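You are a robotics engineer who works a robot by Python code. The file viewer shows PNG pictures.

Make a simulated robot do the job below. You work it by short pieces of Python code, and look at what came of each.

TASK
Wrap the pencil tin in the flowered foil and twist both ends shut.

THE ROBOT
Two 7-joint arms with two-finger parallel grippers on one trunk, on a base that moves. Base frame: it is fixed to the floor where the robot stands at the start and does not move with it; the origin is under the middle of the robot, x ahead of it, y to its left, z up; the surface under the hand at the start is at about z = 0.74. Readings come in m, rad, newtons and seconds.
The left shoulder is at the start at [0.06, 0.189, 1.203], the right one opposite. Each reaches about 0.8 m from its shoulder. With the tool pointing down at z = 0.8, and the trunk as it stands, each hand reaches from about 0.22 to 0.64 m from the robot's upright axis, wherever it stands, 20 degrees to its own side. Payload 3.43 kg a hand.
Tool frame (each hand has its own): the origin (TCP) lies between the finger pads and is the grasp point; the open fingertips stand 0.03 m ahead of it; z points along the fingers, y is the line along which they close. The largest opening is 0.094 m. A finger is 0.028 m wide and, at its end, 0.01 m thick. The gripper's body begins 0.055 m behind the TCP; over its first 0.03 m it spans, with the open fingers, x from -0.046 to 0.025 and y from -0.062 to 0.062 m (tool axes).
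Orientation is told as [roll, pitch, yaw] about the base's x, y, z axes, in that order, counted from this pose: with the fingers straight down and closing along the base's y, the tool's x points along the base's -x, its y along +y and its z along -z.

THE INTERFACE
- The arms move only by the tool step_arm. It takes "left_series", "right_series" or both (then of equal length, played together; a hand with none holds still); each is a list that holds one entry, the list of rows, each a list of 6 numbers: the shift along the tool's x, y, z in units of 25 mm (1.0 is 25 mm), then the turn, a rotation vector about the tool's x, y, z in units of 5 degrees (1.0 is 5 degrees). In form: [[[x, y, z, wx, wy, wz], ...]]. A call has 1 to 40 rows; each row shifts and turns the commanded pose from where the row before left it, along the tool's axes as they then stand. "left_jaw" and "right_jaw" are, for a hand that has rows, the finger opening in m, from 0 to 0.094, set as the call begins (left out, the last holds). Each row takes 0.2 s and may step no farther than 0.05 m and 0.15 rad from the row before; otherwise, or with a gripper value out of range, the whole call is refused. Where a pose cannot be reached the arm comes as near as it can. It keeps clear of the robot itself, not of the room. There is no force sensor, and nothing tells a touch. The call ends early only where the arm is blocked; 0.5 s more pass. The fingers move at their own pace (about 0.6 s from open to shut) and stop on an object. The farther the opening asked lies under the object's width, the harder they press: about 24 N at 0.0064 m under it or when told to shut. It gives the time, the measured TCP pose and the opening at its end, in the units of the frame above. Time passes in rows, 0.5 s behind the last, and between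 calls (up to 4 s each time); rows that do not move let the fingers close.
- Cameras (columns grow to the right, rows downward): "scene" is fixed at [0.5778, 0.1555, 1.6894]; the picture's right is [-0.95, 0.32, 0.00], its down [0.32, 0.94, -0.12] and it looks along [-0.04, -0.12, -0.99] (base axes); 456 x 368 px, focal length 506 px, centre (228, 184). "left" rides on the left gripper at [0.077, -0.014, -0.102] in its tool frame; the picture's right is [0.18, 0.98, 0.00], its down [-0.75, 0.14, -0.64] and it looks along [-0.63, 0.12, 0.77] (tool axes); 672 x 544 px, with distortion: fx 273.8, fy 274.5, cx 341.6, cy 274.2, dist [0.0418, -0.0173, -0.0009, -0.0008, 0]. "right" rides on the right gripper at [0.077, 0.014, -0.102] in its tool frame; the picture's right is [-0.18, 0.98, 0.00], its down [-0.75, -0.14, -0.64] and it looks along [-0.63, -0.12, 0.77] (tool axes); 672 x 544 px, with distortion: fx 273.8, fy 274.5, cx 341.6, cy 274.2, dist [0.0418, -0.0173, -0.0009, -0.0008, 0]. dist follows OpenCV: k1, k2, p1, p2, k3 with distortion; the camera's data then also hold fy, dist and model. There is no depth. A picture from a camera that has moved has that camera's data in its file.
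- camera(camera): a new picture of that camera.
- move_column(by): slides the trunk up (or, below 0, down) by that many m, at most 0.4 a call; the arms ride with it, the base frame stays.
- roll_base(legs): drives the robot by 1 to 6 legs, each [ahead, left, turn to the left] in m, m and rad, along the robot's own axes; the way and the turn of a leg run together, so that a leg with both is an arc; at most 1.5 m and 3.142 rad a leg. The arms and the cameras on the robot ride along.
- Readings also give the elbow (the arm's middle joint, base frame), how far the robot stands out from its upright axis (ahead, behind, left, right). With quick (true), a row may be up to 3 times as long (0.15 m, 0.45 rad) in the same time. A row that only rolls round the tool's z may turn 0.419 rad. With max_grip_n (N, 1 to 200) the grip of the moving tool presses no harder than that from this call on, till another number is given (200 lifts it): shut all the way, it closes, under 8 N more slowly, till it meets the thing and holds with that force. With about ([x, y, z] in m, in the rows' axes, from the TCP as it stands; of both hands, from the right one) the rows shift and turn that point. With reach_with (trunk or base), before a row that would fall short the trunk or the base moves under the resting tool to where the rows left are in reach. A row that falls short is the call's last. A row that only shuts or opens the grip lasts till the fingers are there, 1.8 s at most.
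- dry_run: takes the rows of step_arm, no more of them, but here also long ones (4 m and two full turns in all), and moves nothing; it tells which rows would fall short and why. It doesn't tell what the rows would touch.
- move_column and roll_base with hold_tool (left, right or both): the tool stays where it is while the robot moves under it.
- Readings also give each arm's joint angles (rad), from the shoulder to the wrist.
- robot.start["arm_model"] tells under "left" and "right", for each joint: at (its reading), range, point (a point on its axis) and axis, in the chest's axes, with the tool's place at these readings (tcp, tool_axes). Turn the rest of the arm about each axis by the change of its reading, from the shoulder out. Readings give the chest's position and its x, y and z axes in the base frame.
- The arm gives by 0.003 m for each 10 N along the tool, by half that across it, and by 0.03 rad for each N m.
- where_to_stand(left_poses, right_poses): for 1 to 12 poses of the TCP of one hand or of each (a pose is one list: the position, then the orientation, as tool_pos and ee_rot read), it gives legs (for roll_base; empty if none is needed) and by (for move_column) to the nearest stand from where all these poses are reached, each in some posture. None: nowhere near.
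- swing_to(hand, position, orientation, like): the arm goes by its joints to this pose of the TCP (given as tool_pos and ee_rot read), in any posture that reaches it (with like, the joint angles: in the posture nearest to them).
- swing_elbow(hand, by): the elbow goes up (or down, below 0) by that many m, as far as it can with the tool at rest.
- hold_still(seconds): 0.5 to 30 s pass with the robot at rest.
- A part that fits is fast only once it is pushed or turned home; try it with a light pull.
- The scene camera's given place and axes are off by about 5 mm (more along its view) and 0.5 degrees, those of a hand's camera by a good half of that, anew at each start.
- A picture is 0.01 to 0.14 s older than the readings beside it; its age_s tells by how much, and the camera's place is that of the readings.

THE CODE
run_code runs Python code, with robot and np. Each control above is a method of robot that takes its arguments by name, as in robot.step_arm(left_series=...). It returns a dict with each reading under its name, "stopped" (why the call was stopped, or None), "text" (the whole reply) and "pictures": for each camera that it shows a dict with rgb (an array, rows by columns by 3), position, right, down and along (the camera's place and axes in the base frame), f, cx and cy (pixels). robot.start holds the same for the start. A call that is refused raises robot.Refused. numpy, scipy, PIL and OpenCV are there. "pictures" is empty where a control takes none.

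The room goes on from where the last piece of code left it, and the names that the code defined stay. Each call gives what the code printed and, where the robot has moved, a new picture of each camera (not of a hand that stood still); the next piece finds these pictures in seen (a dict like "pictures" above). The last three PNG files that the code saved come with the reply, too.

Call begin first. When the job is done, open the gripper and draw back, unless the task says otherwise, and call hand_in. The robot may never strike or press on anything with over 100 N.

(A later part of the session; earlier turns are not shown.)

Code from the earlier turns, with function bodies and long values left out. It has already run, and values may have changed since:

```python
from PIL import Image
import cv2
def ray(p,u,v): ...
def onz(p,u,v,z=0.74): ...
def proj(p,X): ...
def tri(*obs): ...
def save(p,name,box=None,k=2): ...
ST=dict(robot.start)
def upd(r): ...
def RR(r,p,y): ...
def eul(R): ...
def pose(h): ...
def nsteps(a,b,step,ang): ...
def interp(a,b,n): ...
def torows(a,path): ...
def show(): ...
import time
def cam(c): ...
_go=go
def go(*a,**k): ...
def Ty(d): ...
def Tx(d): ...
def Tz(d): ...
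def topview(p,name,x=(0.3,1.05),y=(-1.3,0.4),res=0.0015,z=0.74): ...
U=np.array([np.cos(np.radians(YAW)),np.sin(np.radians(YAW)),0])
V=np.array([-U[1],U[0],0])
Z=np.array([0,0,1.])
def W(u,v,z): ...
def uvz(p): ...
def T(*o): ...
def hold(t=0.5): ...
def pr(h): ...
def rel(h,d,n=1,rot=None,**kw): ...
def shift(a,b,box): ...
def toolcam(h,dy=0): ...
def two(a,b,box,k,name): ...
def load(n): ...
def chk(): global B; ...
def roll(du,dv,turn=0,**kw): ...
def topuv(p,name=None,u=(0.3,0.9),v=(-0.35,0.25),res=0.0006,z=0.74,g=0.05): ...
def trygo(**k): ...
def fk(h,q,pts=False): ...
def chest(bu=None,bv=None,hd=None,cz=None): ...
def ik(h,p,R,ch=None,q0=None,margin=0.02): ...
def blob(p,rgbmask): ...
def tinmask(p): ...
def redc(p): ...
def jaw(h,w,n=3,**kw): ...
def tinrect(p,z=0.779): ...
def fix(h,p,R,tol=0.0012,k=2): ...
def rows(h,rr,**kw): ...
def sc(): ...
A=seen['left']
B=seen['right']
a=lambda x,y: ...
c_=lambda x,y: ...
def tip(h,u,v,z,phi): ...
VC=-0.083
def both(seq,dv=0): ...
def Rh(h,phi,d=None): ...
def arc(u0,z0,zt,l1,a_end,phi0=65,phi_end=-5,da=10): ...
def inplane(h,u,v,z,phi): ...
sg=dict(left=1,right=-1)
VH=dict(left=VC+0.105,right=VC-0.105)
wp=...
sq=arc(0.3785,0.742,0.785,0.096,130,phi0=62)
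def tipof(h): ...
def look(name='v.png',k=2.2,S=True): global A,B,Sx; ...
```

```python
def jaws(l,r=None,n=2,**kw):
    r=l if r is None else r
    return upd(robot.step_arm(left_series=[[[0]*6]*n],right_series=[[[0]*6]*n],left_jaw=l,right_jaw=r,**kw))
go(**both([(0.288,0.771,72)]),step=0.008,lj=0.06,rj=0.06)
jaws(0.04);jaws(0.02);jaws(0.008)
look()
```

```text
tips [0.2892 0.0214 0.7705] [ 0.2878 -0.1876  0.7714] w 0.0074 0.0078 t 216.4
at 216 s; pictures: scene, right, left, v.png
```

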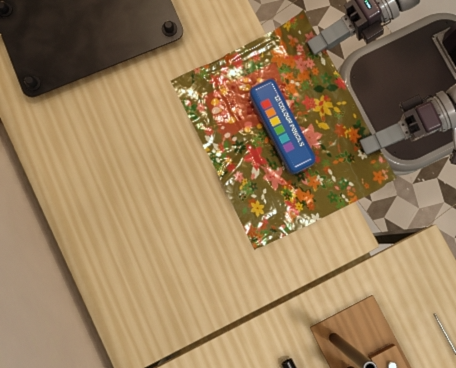

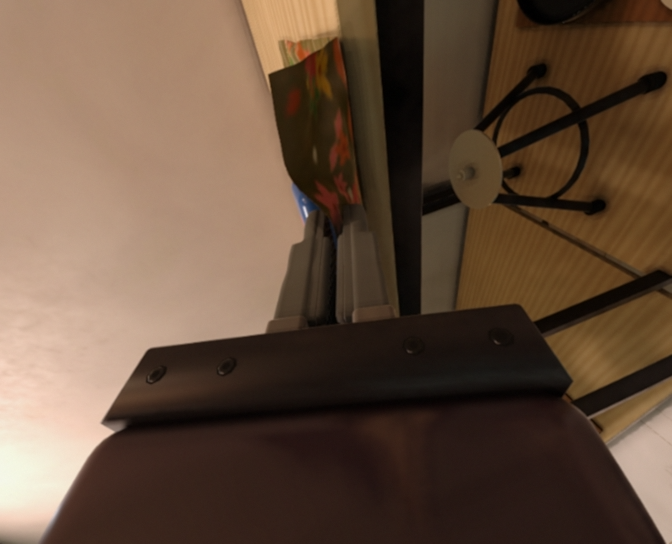

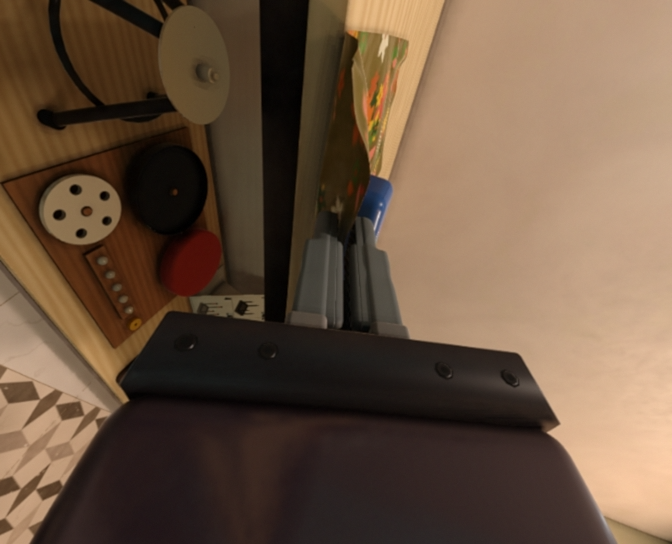

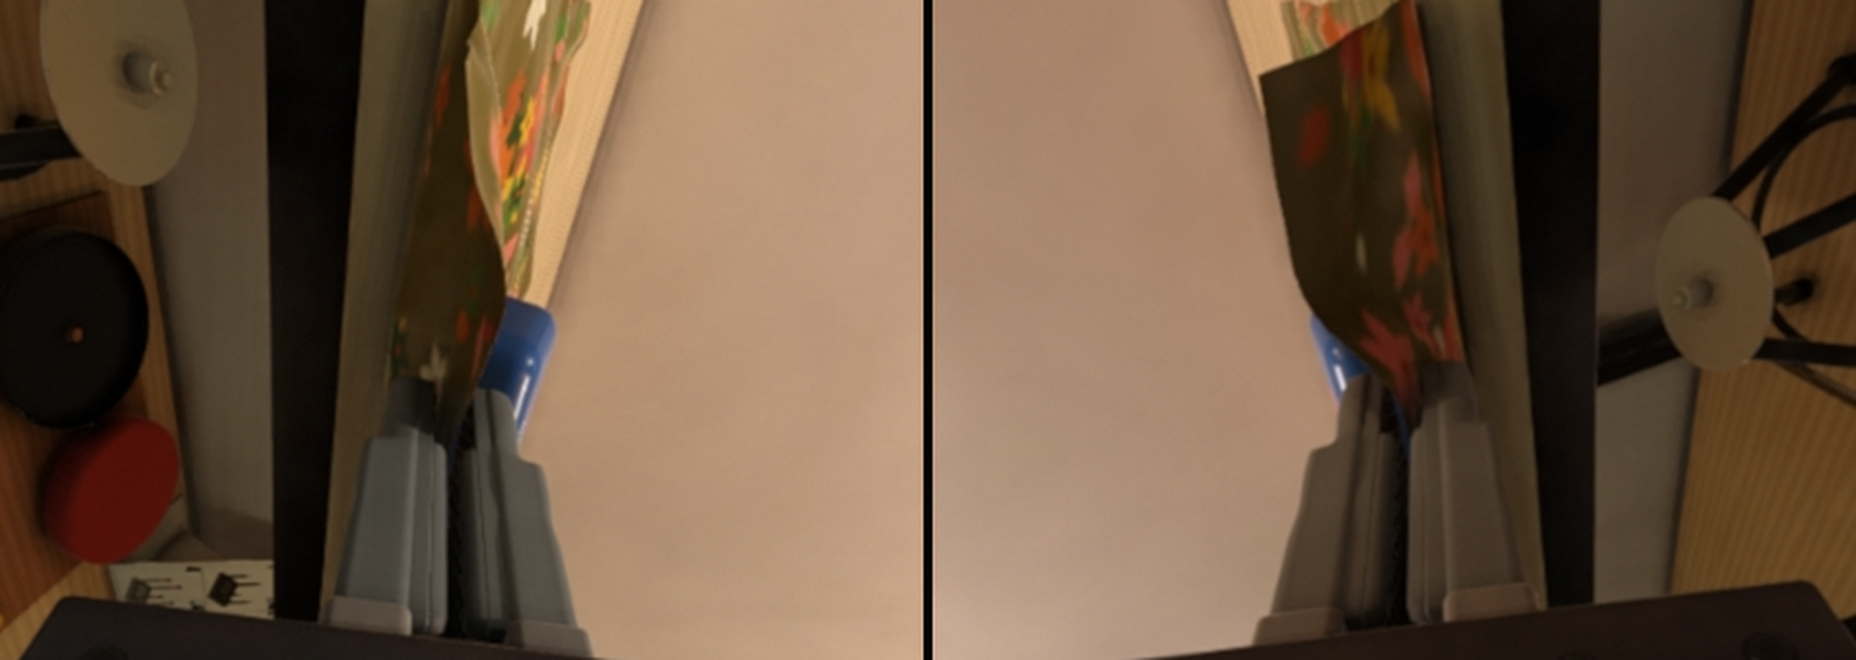

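```python
jaws(0.0); print(ST['left_gripper_width'],ST['right_gripper_width'])
sq=[(0.3785-0.0965*np.cos(np.radians(a)),0.742+0.0965*np.sin(np.radians(a)),max(85-a,0)) for a in (28,38,48,58,68,78)]
t0=time.time()
trygo(**both(sq),step=0.01,ang=0.1); look(); show(); print(time.time()-t0)
```

```text
0.0038 0.0014
every row is in reach
  off left [-0.0019 -0.0004 -0.0029] 0.4
  off right [-0.002  -0.0024  0.0004] 0.3
tips [0.3568 0.0218 0.8335] [ 0.3561 -0.1901  0.8368] w 0.0018 0.0014 t 221.4
left [0.3467 0.0699 0.8632] [  7.4  -3.  -82.7] w 0.0018 q [-0.173, 0.843, 0.599, 1.335, 0.127, 0.229, -1.524] el [0.1883, 0.0785, 1.3064]
right [ 0.3747 -0.1434  0.8665] [-7.  -3.1 98.2] w 0.0014 q [-0.176, 1.11, 0.042, 1.7, 0.187, 0.162, -1.585] el [0.2475, -0.1896, 1.3188]
t 221.4 base [-0.1301, -0.1049, 0.137] chest [-0.124, -0.1024, 1.2172] stopped None
35.839123010635376
at 222 s; pictures: scene, right, left, v.png
```

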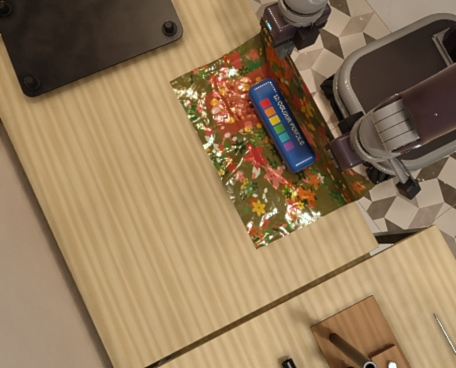

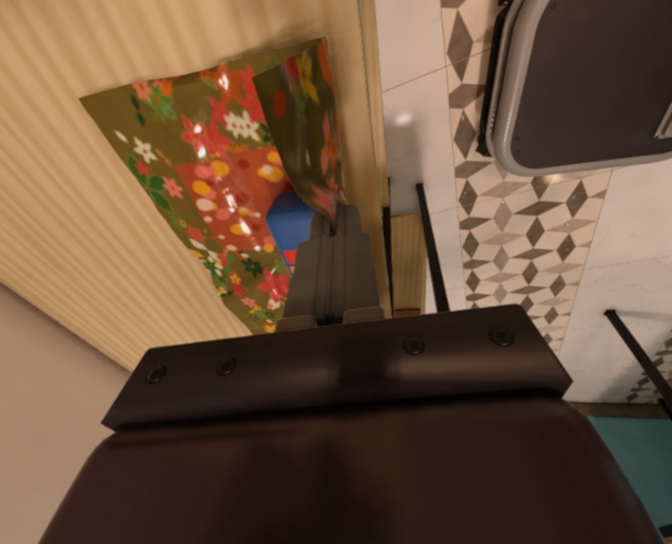

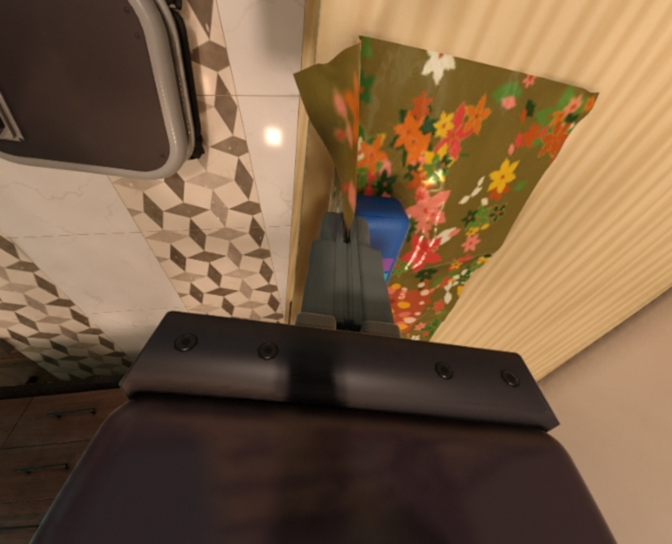

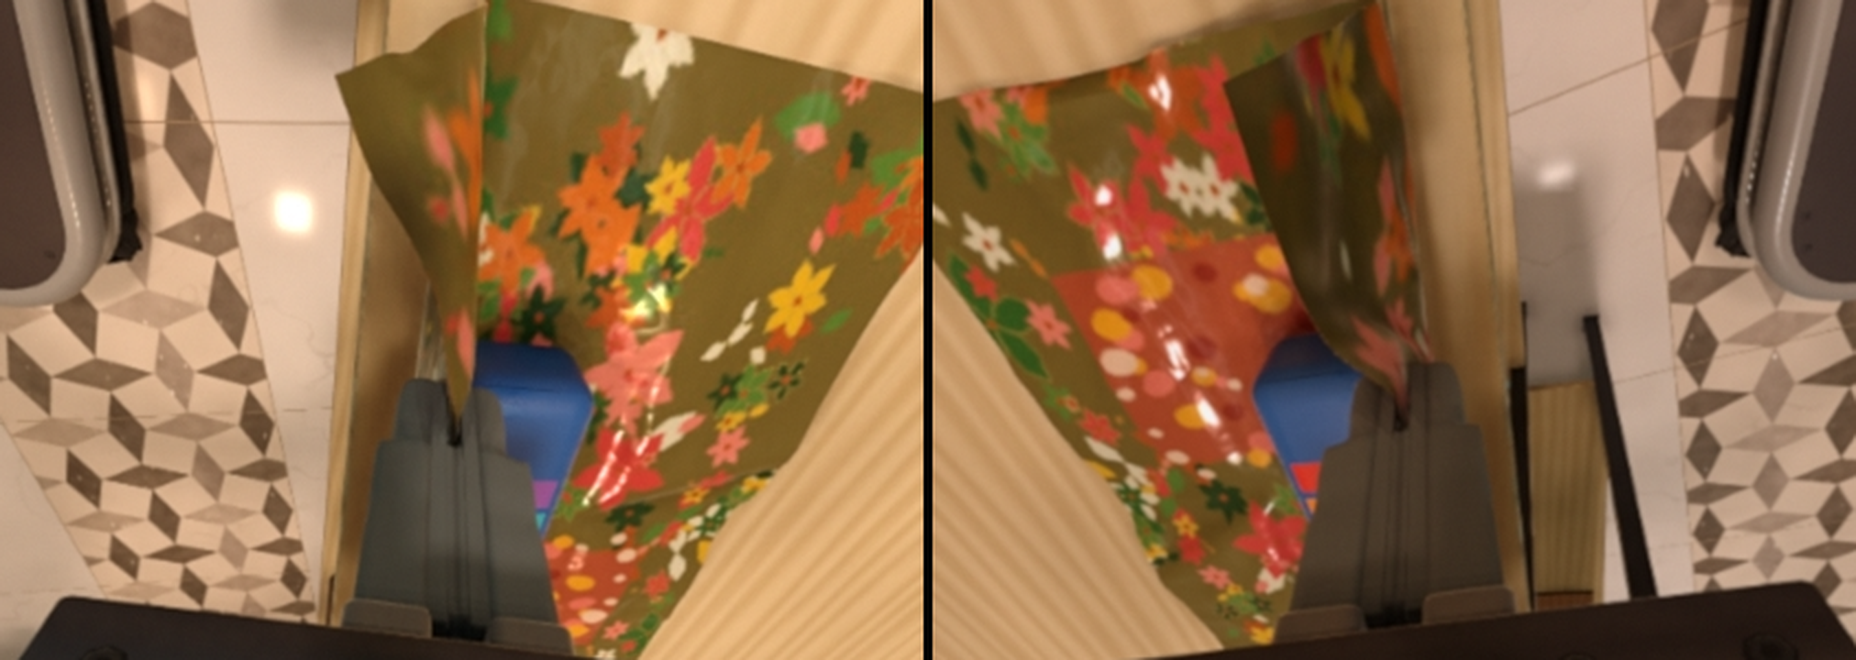

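```python
t0=time.time()
roll(0.12,0,hold_tool='both'); print(tipof('left'),tipof('right')); show()
sq=[(0.3785,0.8385,-5)]+[(0.3785-0.054*np.cos(np.radians(a)),0.7855+0.054*np.sin(np.radians(a)),ph) for a,ph in ((105,-15),(120,-25),(135,-32),(150,-35),(160,-35))]
go(**both(sq),step=0.01,ang=0.1,dry=True); print(time.time()-t0)
```

```text
base uv [-0.0217 -0.0805] head 7.7 None
[0.3545 0.021  0.8342] [ 0.355  -0.1892  0.8359]
left [0.3445 0.0688 0.8639] [  7.4  -3.  -82.7] w 0.0018 q [-0.241, 0.34, 1.255, 1.368, 0.468, 0.044, -1.798] el [0.2344, 0.086, 1.33]
right [ 0.3735 -0.1427  0.8656] [-7.  -3.1 98.2] w 0.0014 q [-0.248, 0.386, 1.168, 1.431, 0.707, 0.031, -2.033] el [0.2761, -0.183, 1.3306]
t 224.9 base [-0.0109, -0.0827, 0.134] chest [-0.0096, -0.0876, 1.2162] stopped None
left hand would fall short: row 9, 10, 11, 12 (row 9: joint 6 at its end (1 is at the shoulder); short by 0.007 m and 0.052 rad; no clear posture reaches the last pose from here; it does with the base 0.1 m ahead and 0.0 to the left; it does with the tool turned by [0.035, -0.262, 0.017] rad about the base axes; with reach_with the robot looks for a place from which the rows are in reach)
right hand would fall short: row 9, 10, 11, 12, 13 (row 9: joint 6 at its end (1 is at the shoulder); short by 0.005 m and 0.035 rad; no clear posture reaches the last pose from here; it does with the base 0.1 m ahead and 0.0 to the left; it does with the tool turned by [0.035, -0.262, -0.017] rad about the base axes; with reach_with the robot looks for a place from which the rows are in reach)
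22.054583311080933
at 225 s; pictures: scene, right, left
```

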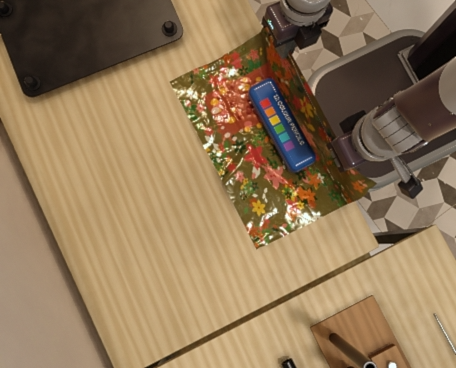

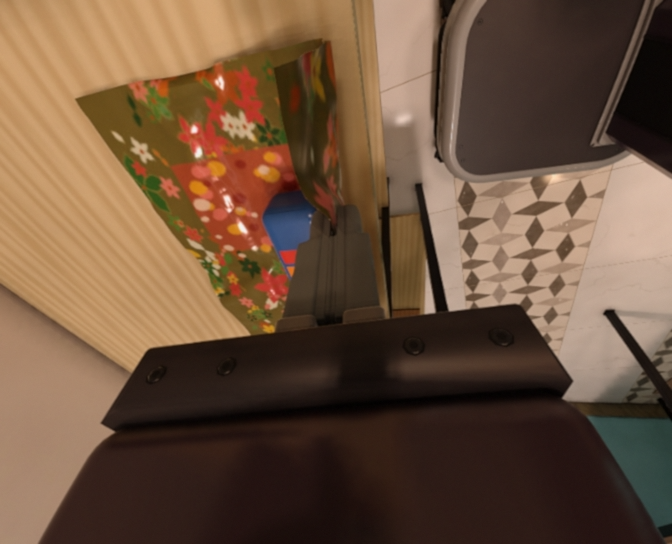

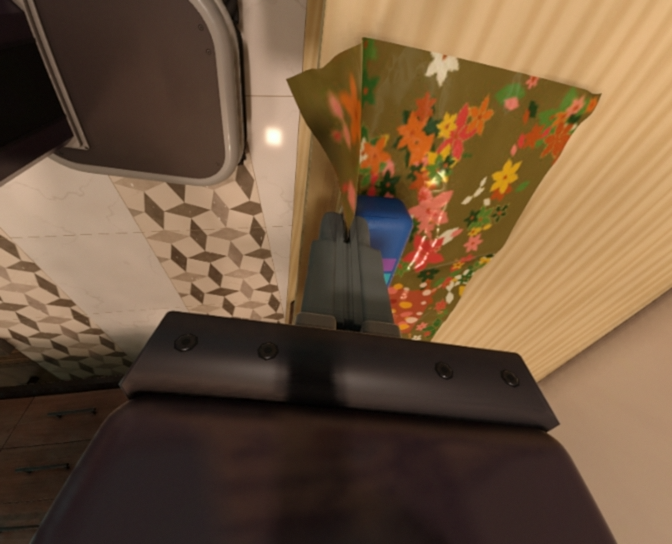

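```python
trygo(**both(sq[:2]),step=0.01,ang=0.1)
roll(0.08,0,hold_tool='both'); print(tipof('left'),tipof('right'))
trygo(**both(sq[2:5]),step=0.01,ang=0.1); look(); show()
```

```text
every row is in reach
base uv [ 0.0585 -0.0872] head 7.5 None
[0.3906 0.0221 0.8391] [ 0.3903 -0.1879  0.8375]
every row is in reach
tips [0.4258 0.023  0.8127] [ 0.425  -0.1878  0.8126] w 0.0018 0.0014 t 231.7
left [0.4358 0.0829 0.8373] [-34.8  -2.6 -80.9] w 0.0018 q [-0.152, 1.454, 0.014, 1.316, 0.169, 0.958, -1.548] el [0.4203, 0.1113, 1.2477]
right [ 0.4634 -0.1292  0.8371] [35.1 -2.6 96. ] w 0.0014 q [-0.168, 1.513, -0.106, 1.384, 0.182, 0.951, -1.538] el [0.4583, -0.1626, 1.2504]
t 231.7 base [0.0694, -0.0787, 0.131] chest [0.0713, -0.0768, 1.2474] stopped None
at 232 s; pictures: scene, right, left, v.png
```

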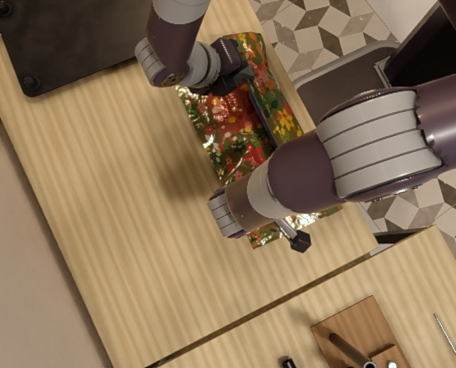

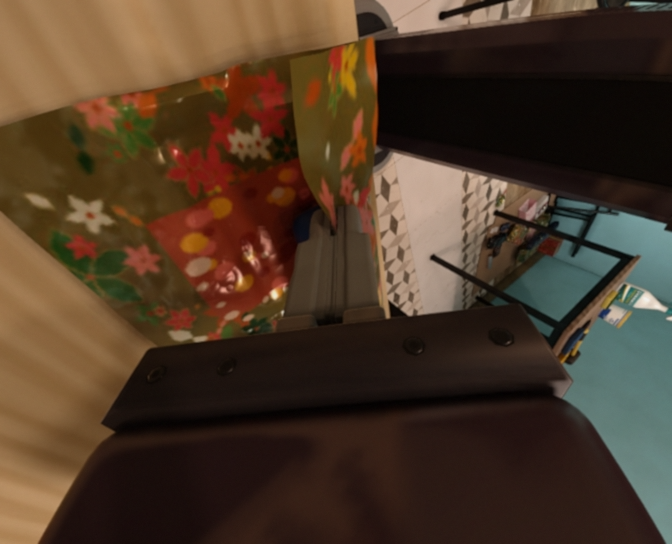

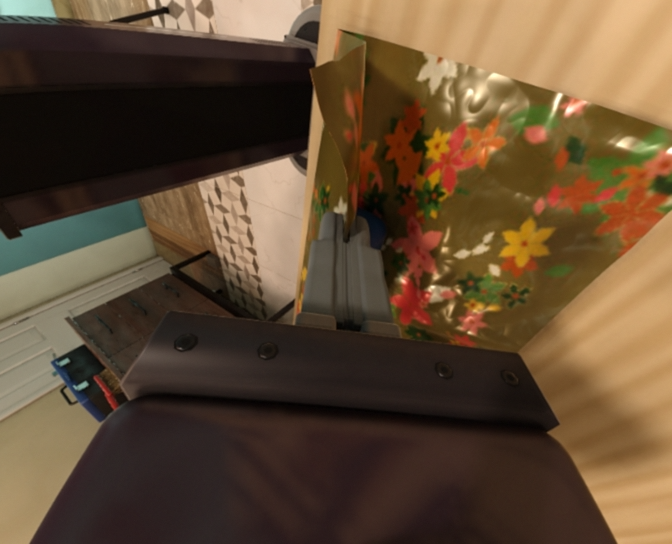

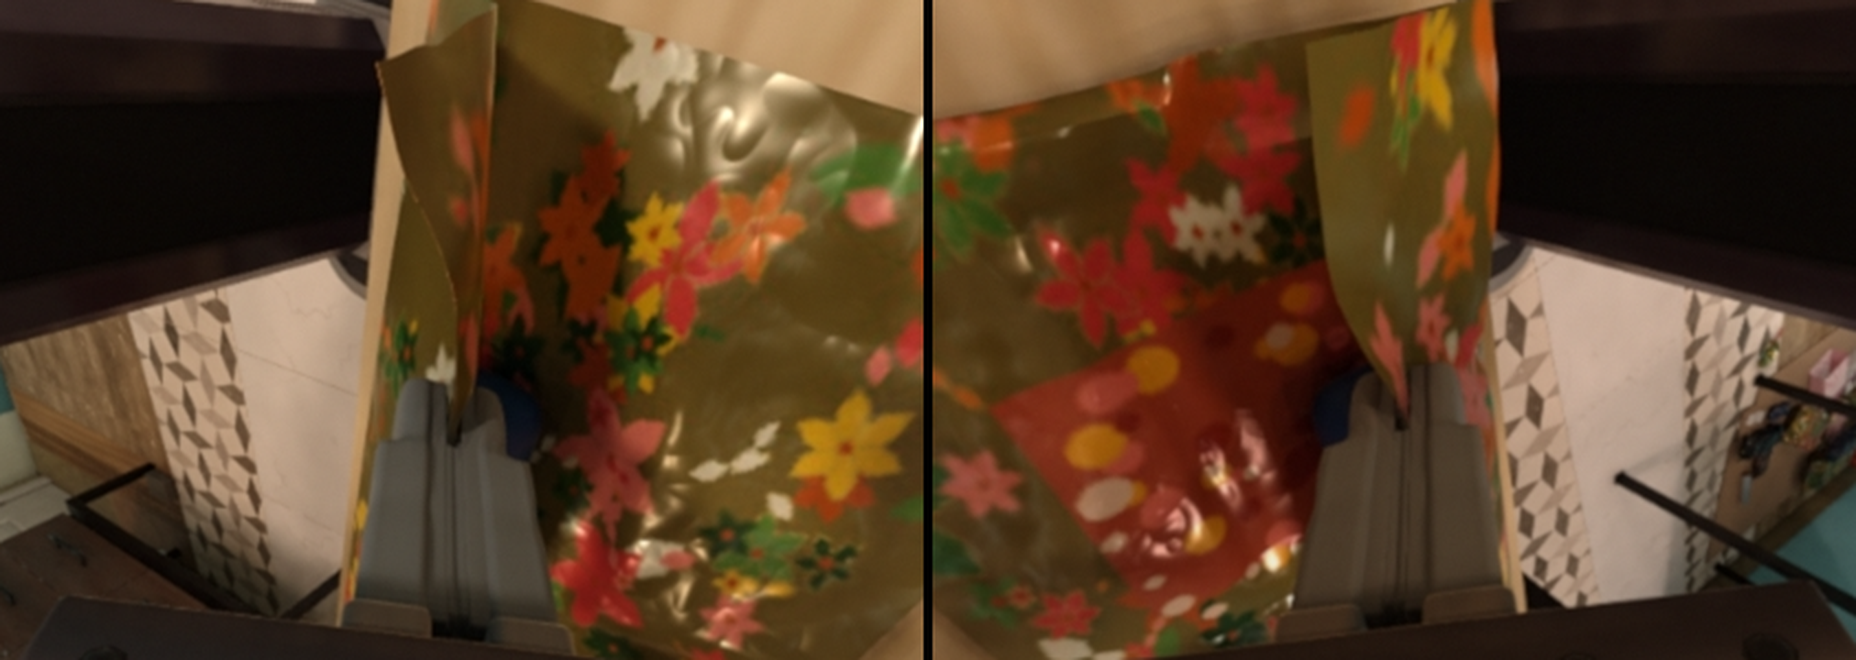

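```python
trygo(**both([(0.4305,0.800,-33)]),step=0.007)
jaws(0.016)
trygo(**both([(0.455,0.832,-28)]),step=0.01)
trygo(**{h:[tip(h,0.46,VH[h]+0.03*sg[h],0.87,-10),tip(h,0.44,VH[h]+0.10*sg[h],0.86,0)] for h in sg},step=0.02,lj=0.08,rj=0.08)
look()
```

```text
every row is in reach
every row is in reach
every row is in reach
tips [0.4406 0.1219 0.8578] [ 0.4391 -0.288   0.8598] w 0.0796 0.0801 t 237.9
at 238 s; pictures: scene, right, left, v.png
```

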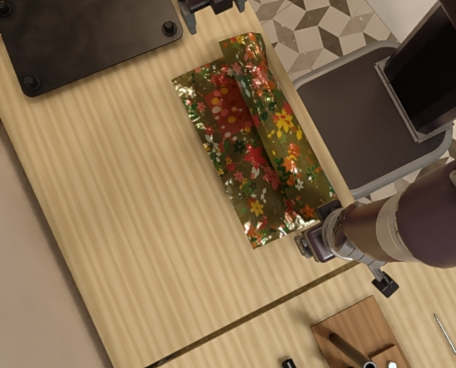

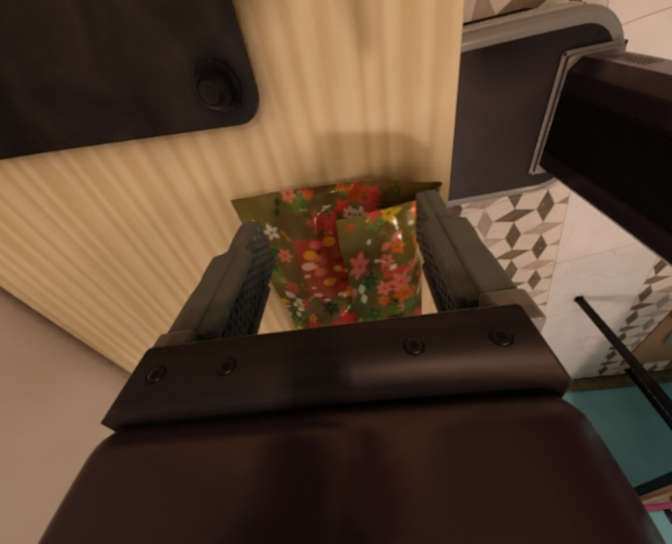

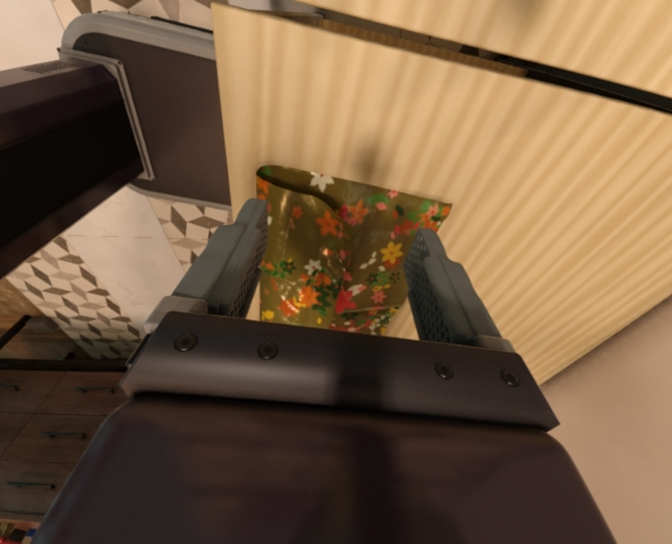

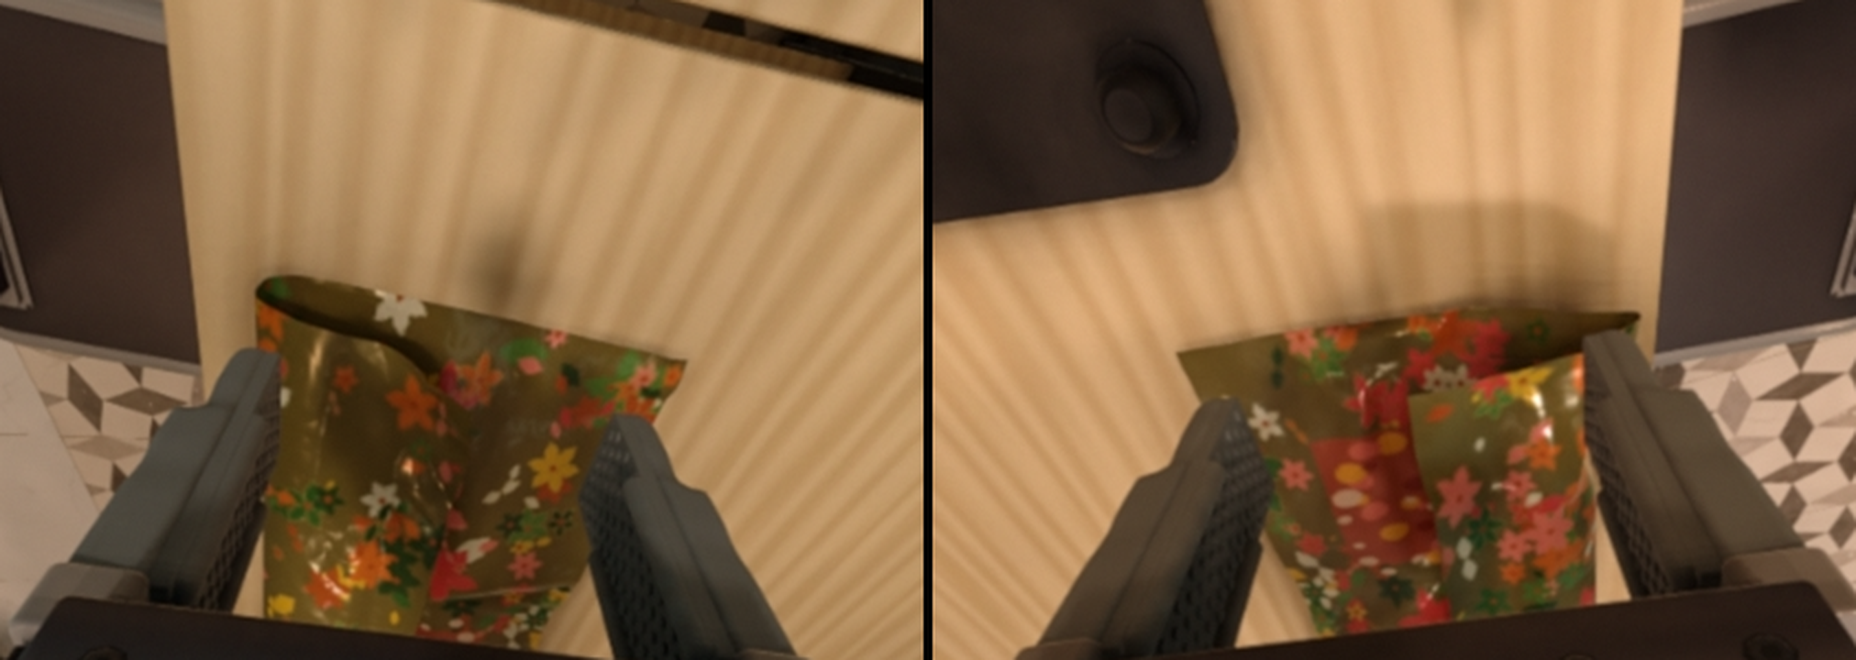

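```python
import matplotlib; matplotlib.use('Agg'); import matplotlib.pyplot as plt
print(matplotlib.__version__)
```

```text
Traceback (most recent call last):
  File "code65", line 2, in <module>
    import matplotlib; matplotlib.use('Agg'); import matplotlib.pyplot as plt
    ^^^^^^^^^^^^^^^^^
ModuleNotFoundError: No module named 'matplotlib'
at 238 s; pictures: none, as the robot has not moved
```

```python
def rays(p,uv):
    if 'dist' in p:
        K=np.array([[p['f'],0,p['cx']],[0,p['fy'],p['cy']],[0,0,1]])
        xy=cv2.undistortPoints(uv.reshape(-1,1,2).astype(np.float64),K,np.array(p['dist'],float))[:,0]
    else: xy=(uv-[p['cx'],p['cy']])/p['f']
    d=xy[:,:1]*p['right']+xy[:,1:]*p['down']+p['along']; return d/np.linalg.norm(d,axis=1,keepdims=True)
def feat(p):
    im=p['rgb'].astype(np.float32)+8; l=np.log(im)
    f=np.dstack([l[...,0]-l[...,1],l[...,1]-l[...,2],0.6*l.mean(2)])
    return cv2.GaussianBlur(f,(0,0),0.7)
def stereo(pa,others,box=(100,0,600,345),dmin=0.07,dmax=0.42,nd=130,win=9,thr=0.8):
    x0,y0,x1,y1=box; xs,ys=np.meshgrid(np.arange(x0,x1),np.arange(y0,y1)); uv=np.stack([xs,ys],-1).reshape(-1,2).astype(float)
    d=rays(pa,uv); d=d/(d@pa['along'])[:,None]; fa=feat(pa)[y0:y1,x0:x1]; fo=[feat(p) for p in others]
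    bl=lambda a:cv2.blur(a,(win,win)); ma=bl(fa); va=(bl(fa*fa)-ma*ma).sum(2)
    inv=np.linspace(1/dmax,1/dmin,nd); C=np.zeros((nd,)+xs.shape,np.float32)
    for i,w in enumerate(inv):
        X=pa['position']+d/w
        for p,f in zip(others,fo):
            q=proj(p,X).reshape(xs.shape+(2,)).astype(np.float32); fb=cv2.remap(f,q[...,0],q[...,1],cv2.INTER_LINEAR)
            mb=bl(fb); vb=(bl(fb*fb)-mb*mb).sum(2); C[i]+=(bl(fa*fb)-ma*mb).sum(2)/np.sqrt((va+2e-4)*(vb+2e-4))/len(others)
    k=np.clip(C.argmax(0),1,nd-2); g=lambda kk:np.take_along_axis(C,kk[None],0)[0]; c0,c1,c2=g(k-1),g(k),g(k+1)
    off=np.clip(0.5*(c0-c2)/(c0-2*c1+c2-1e-6),-1,1); w=inv[0]+(k+off)*(inv[1]-inv[0])
    ok=(c1>thr)&(va>0.004)&(k>1)&(k<nd-2)
    med=cv2.medianBlur(w.astype(np.float32),5); ok&=np.abs(med-w)<0.15
    X=pa['position']+d/w.reshape(-1,1); col=pa['rgb'][y0:y1,x0:x1].reshape(-1,3); ok=ok.ravel()
    return uvz(X[ok]),col[ok]
def plot(P,col,ax,ay,xr,yr,res=0.0004,g=0.02,flipx=False,title=''):
    w,h=int((xr[1]-xr[0])/res),int((yr[1]-yr[0])/res); im=np.full((h,w,3),255,np.uint8)
    fx=lambda x:((xr[1]-x) if flipx else (x-xr[0]))/res; fy=lambda y:(yr[1]-y)/res
    for x in np.arange(np.ceil(xr[0]/g-1e-6)*g,xr[1],g): cv2.line(im,(int(fx(x)),0),(int(fx(x)),h),(215,215,215)); cv2.putText(im,'%.2f'%x,(int(fx(x))+1,h-3),0,0.33,(0,0,0))
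    for y in np.arange(np.ceil(yr[0]/g-1e-6)*g,yr[1],g): cv2.line(im,(0,int(fy(y))),(w,int(fy(y))),(215,215,215)); cv2.putText(im,'%.2f'%y,(0,int(fy(y))-2),0,0.33,(0,0,0))
    if len(P):
        x=fx(P[:,ax]).astype(int);y=fy(P[:,ay]).astype(int); m=(x>=0)&(x<w-1)&(y>=0)&(y<h-1)
        for a,b in ((0,0),(1,0),(0,1),(1,1)): im[y[m]+a,x[m]+b]=col[m]
    cv2.putText(im,title,(40,14),0,0.5,(0,0,200)); cv2.rectangle(im,(0,0),(w-1,h-1),(0,0,0)); return im
def sections(P,col,name,edges,ur=(0.34,0.50),zr=(0.73,0.83),ncol=4):
    ims=[]
    for a,b in zip(edges[:-1],edges[1:]):
        m=(P[:,1]<=max(a,b))&(P[:,1]>min(a,b)); ims.append(plot(P[m],col[m],0,2,ur,zr,title='v %.3f..%.3f'%(a,b)))
    while len(ims)%ncol: ims.append(np.full_like(ims[0],255))
    Image.fromarray(np.vstack([np.hstack(ims[i:i+ncol]) for i in range(0,len(ims),ncol)])).save(name)
def scan(hs,d=U*0.025):
    a={h:cam(h) for h in hs}; P_={h:pose(h) for h in hs}
    _go(**{h:(P_[h][0]+d,P_[h][1]) for h in hs}); b={h:cam(h) for h in hs}
    out=[stereo(a[h],[b[h]]) for h in hs]
    return np.vstack([o[0] for o in out]),np.vstack([o[1] for o in out])
go(**{h:tip(h,0.40,VC+0.15*sg[h],0.86,0)[:1]+(Rh(h,0,15),) for h in sg},step=0.02)
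t0=time.time(); P,col=scan(['left','right']); print(len(P),time.time()-t0)
sections(P,col,'sec.png',np.linspace(0.11,-0.275,9))
```

```text
off left [ 0.0009  0.0012 -0.003 ] 0.1
56162 19.13157820701599
at 240 s; pictures: scene, right, left, sec.png
```

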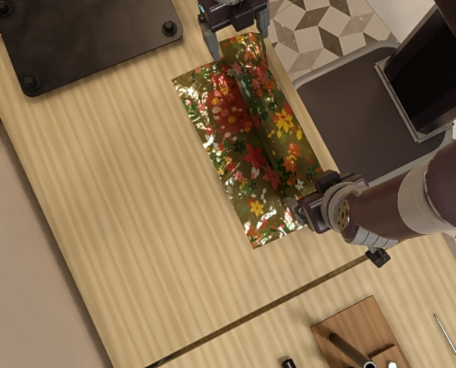

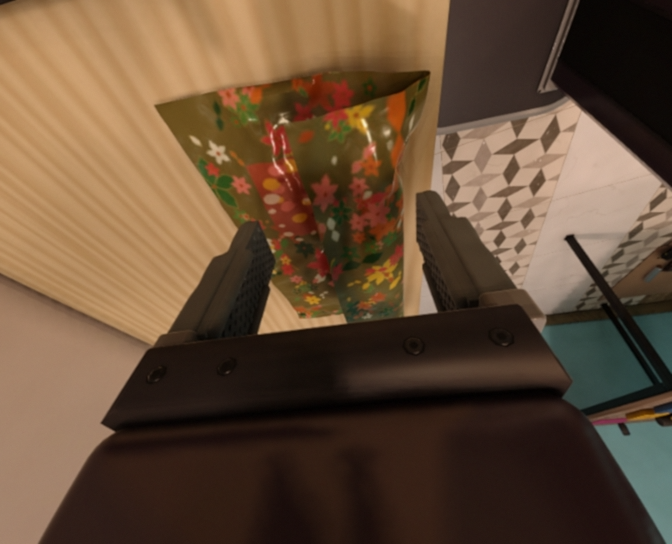

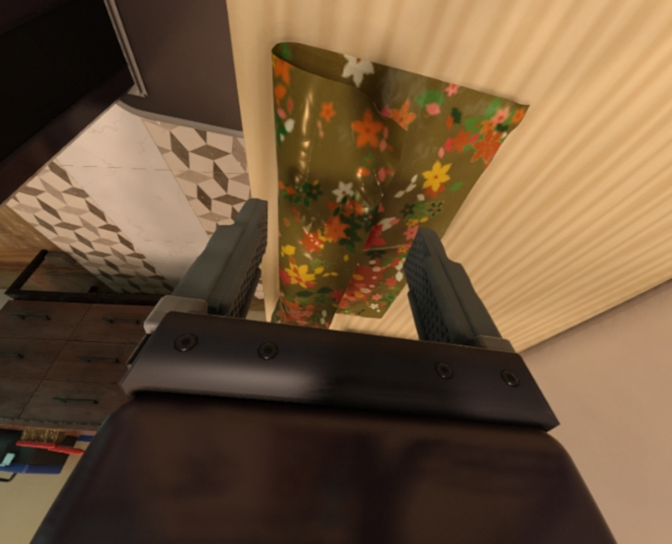

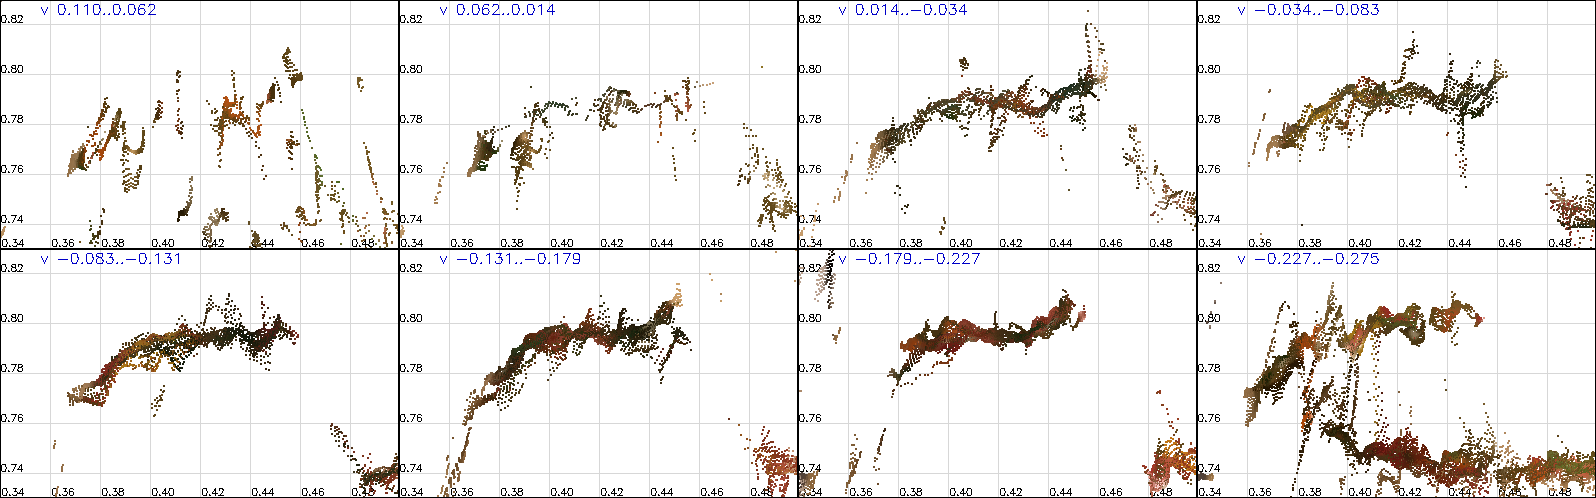

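```python
w=(W(0.42,-0.30,0.80),Rh('right',0,42))
for d in (45,38,30):
    w=(W(0.41,-0.315,0.80),Rh('right',0,d))
    if trygo(right=[(W(0.41,-0.30,0.87),Rh('right',0,20)),w],step=0.02): break
B=cam('right'); save(B,'r.png',(180,100,500,330),4); show()
```

```text
every row is in reach
left [0.4119 0.1221 0.8893] [  0.1 -15.  -82.6] w 0.0796 q [0.058, 0.428, 1.14, 1.396, 0.956, 0.323, -2.566] el [0.3222, 0.1601, 1.3496]
right [ 0.4492 -0.2592  0.8005] [ -0.2 -45.   98. ] w 0.0801 q [0.564, 1.073, 1.012, 0.862, 0.869, 0.899, -2.939] el [0.3887, -0.3683, 1.2064]
t 243.2 base [0.0694, -0.0787, 0.131] chest [0.0697, -0.0778, 1.2372] stopped None
at 243 s; pictures: scene, right, r.png
```

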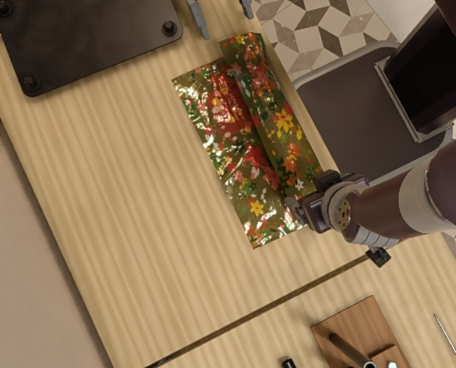

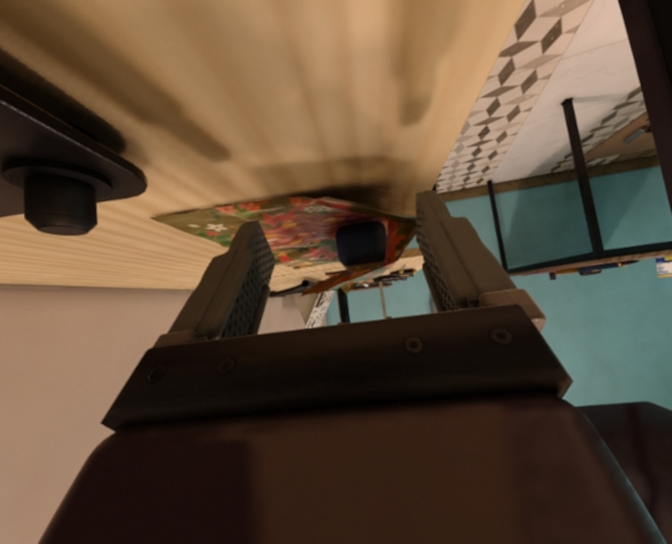

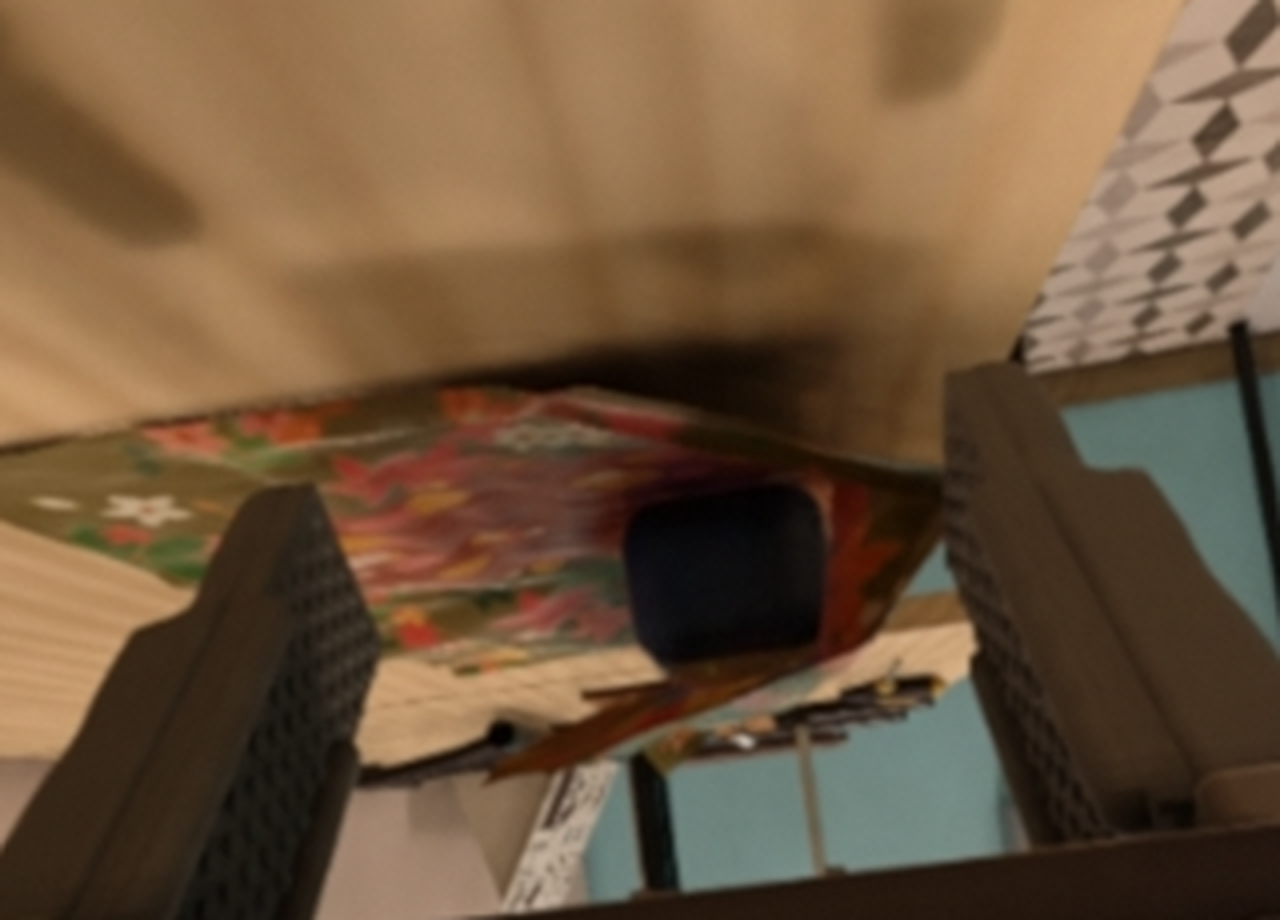

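```python
def endview(p,v,u=(0.33,0.57),z=(0.72,0.84),res=0.0003,g=0.02,gain=1.6):
    us=np.arange(u[0],u[1],res);zs=np.arange(z[1],z[0],-res)
    zz,uu=np.meshgrid(zs,us,indexing='ij'); X=uu.reshape(-1,1)*U+v*V+zz.reshape(-1,1)*Z
    q=proj(p,X).reshape(len(zs),len(us),2).astype(np.float32)
    im=cv2.remap(p['rgb'],q[...,0],q[...,1],cv2.INTER_CUBIC); im=(255*(im/255.)**(1/gain)).astype(np.uint8)
    for gx in np.arange(np.ceil(u[0]/g)*g,u[1],g):
        j=int((gx-u[0])/res); im[::6,j:j+1]=(0,255,255); cv2.putText(im,'%.2f'%gx,(j,12),0,0.45,(0,255,255),1)
    for gz in np.arange(np.ceil(z[0]/g)*g,z[1],g):
        i=int((z[1]-gz)/res); im[i:i+1,::6]=(0,255,255); cv2.putText(im,'%.2f'%gz,(0,i),0,0.45,(0,255,255),1)
    return im
Image.fromarray(np.vstack([endview(B,-0.168),endview(B,-0.263)])).save('e.png')
```

```text
at 243 s; pictures: e.png
```

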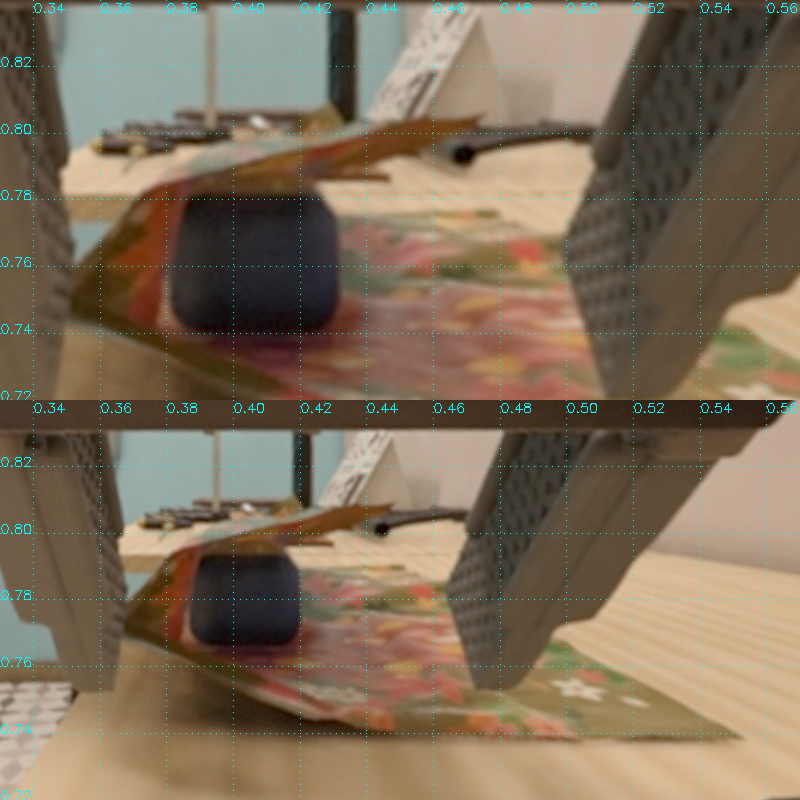

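```python
DEL=3
def at(u,z,dv,phi=0,d=None,vc=None):
    vc=VC if vc is None else vc
    o={}
    for h in sg:
        R=Rh(h,phi,d); o[h]=(W(u,vc+dv*sg[h],z)-0.03*R[:,2],R)
    return o
def seq(*L): return {h:[x[h] for x in L] for h in sg}
ok=trygo(right=[(W(0.41,-0.30,0.88),Rh('right',0,20))],step=0.02)
ok=ok and trygo(**seq(at(0.392,0.85,0.10),at(0.392,0.825,0.062)),step=0.02,lj=0.094,rj=0.094)
look()
```

```text
every row is in reach
every row is in reach
tips [ 0.3908 -0.0198  0.826 ] [ 0.3913 -0.144   0.823 ] w 0.0936 0.0942 t 247.0
at 247 s; pictures: scene, right, left, v.png
```

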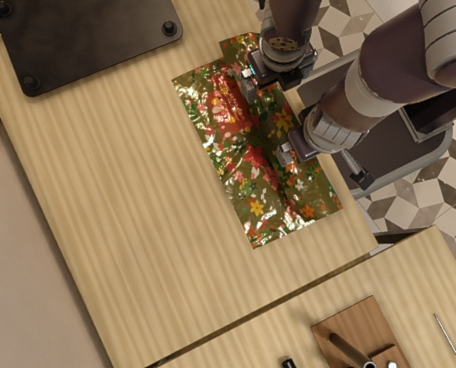

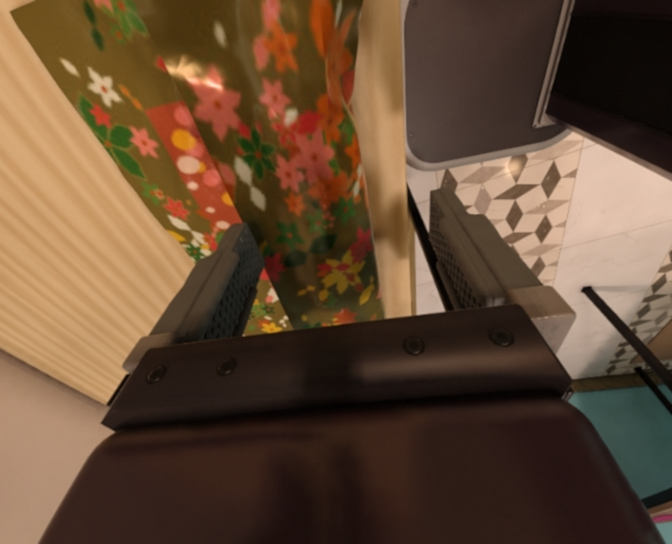

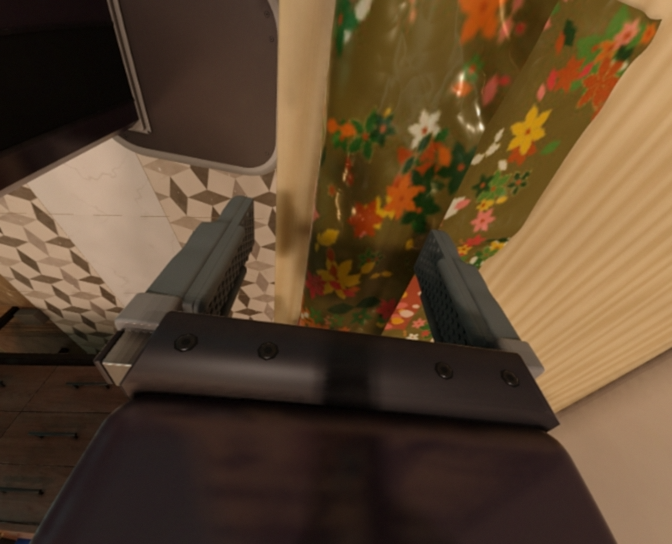

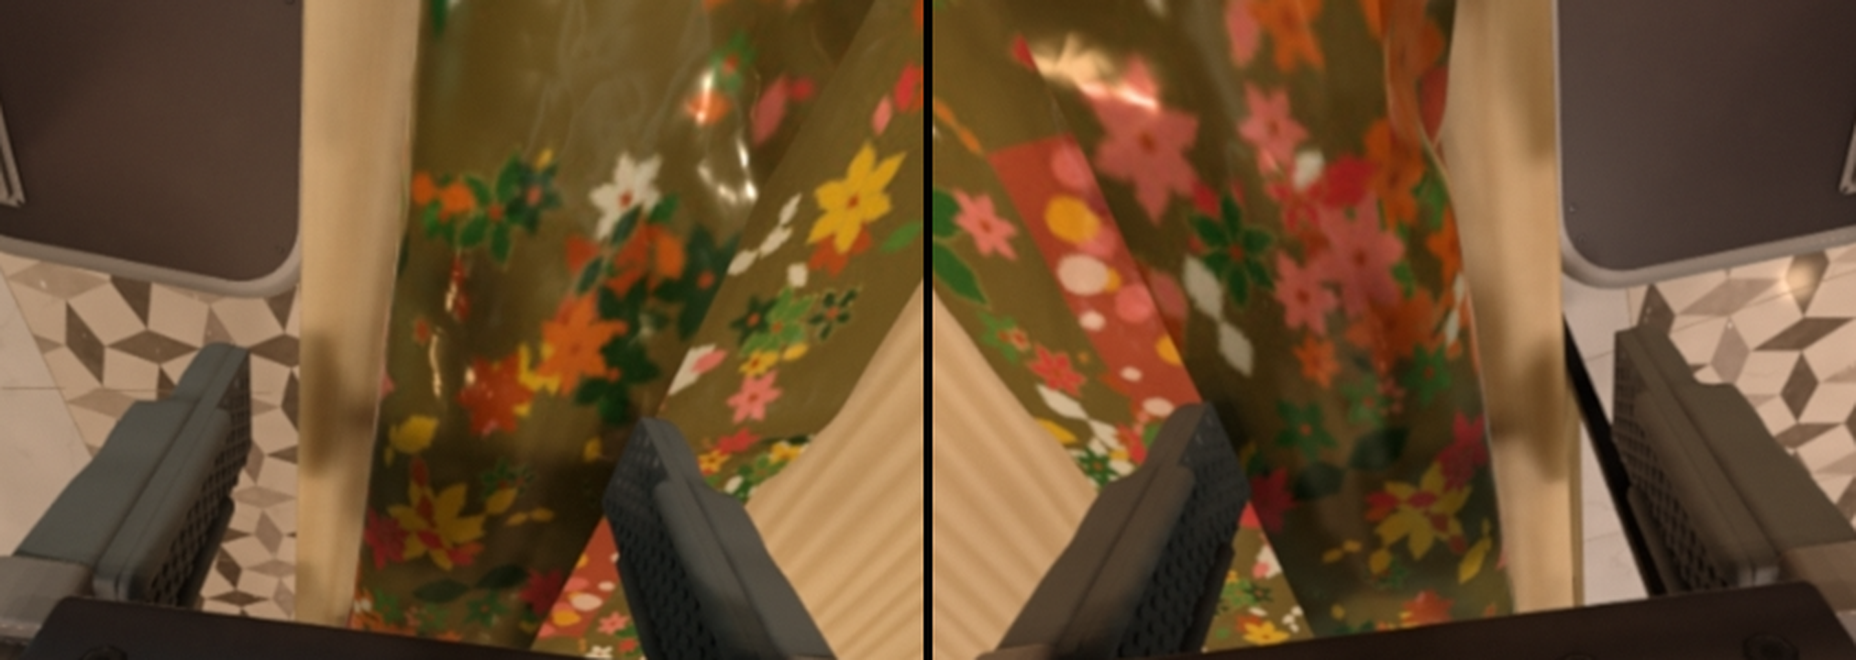

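```python
trygo(**seq(at(0.393,0.79,0.062),at(0.392,0.772,0.062),at(0.390,0.752,0.062)),step=0.008)
look()
```

```text
every row is in reach
  off left [ 0.0038 -0.0011  0.0013] 0.2
tips [ 0.3936 -0.0227  0.7533] [ 0.3906 -0.1444  0.7529] w 0.0936 0.0942 t 249.7
at 250 s; pictures: scene, right, left, v.png
```

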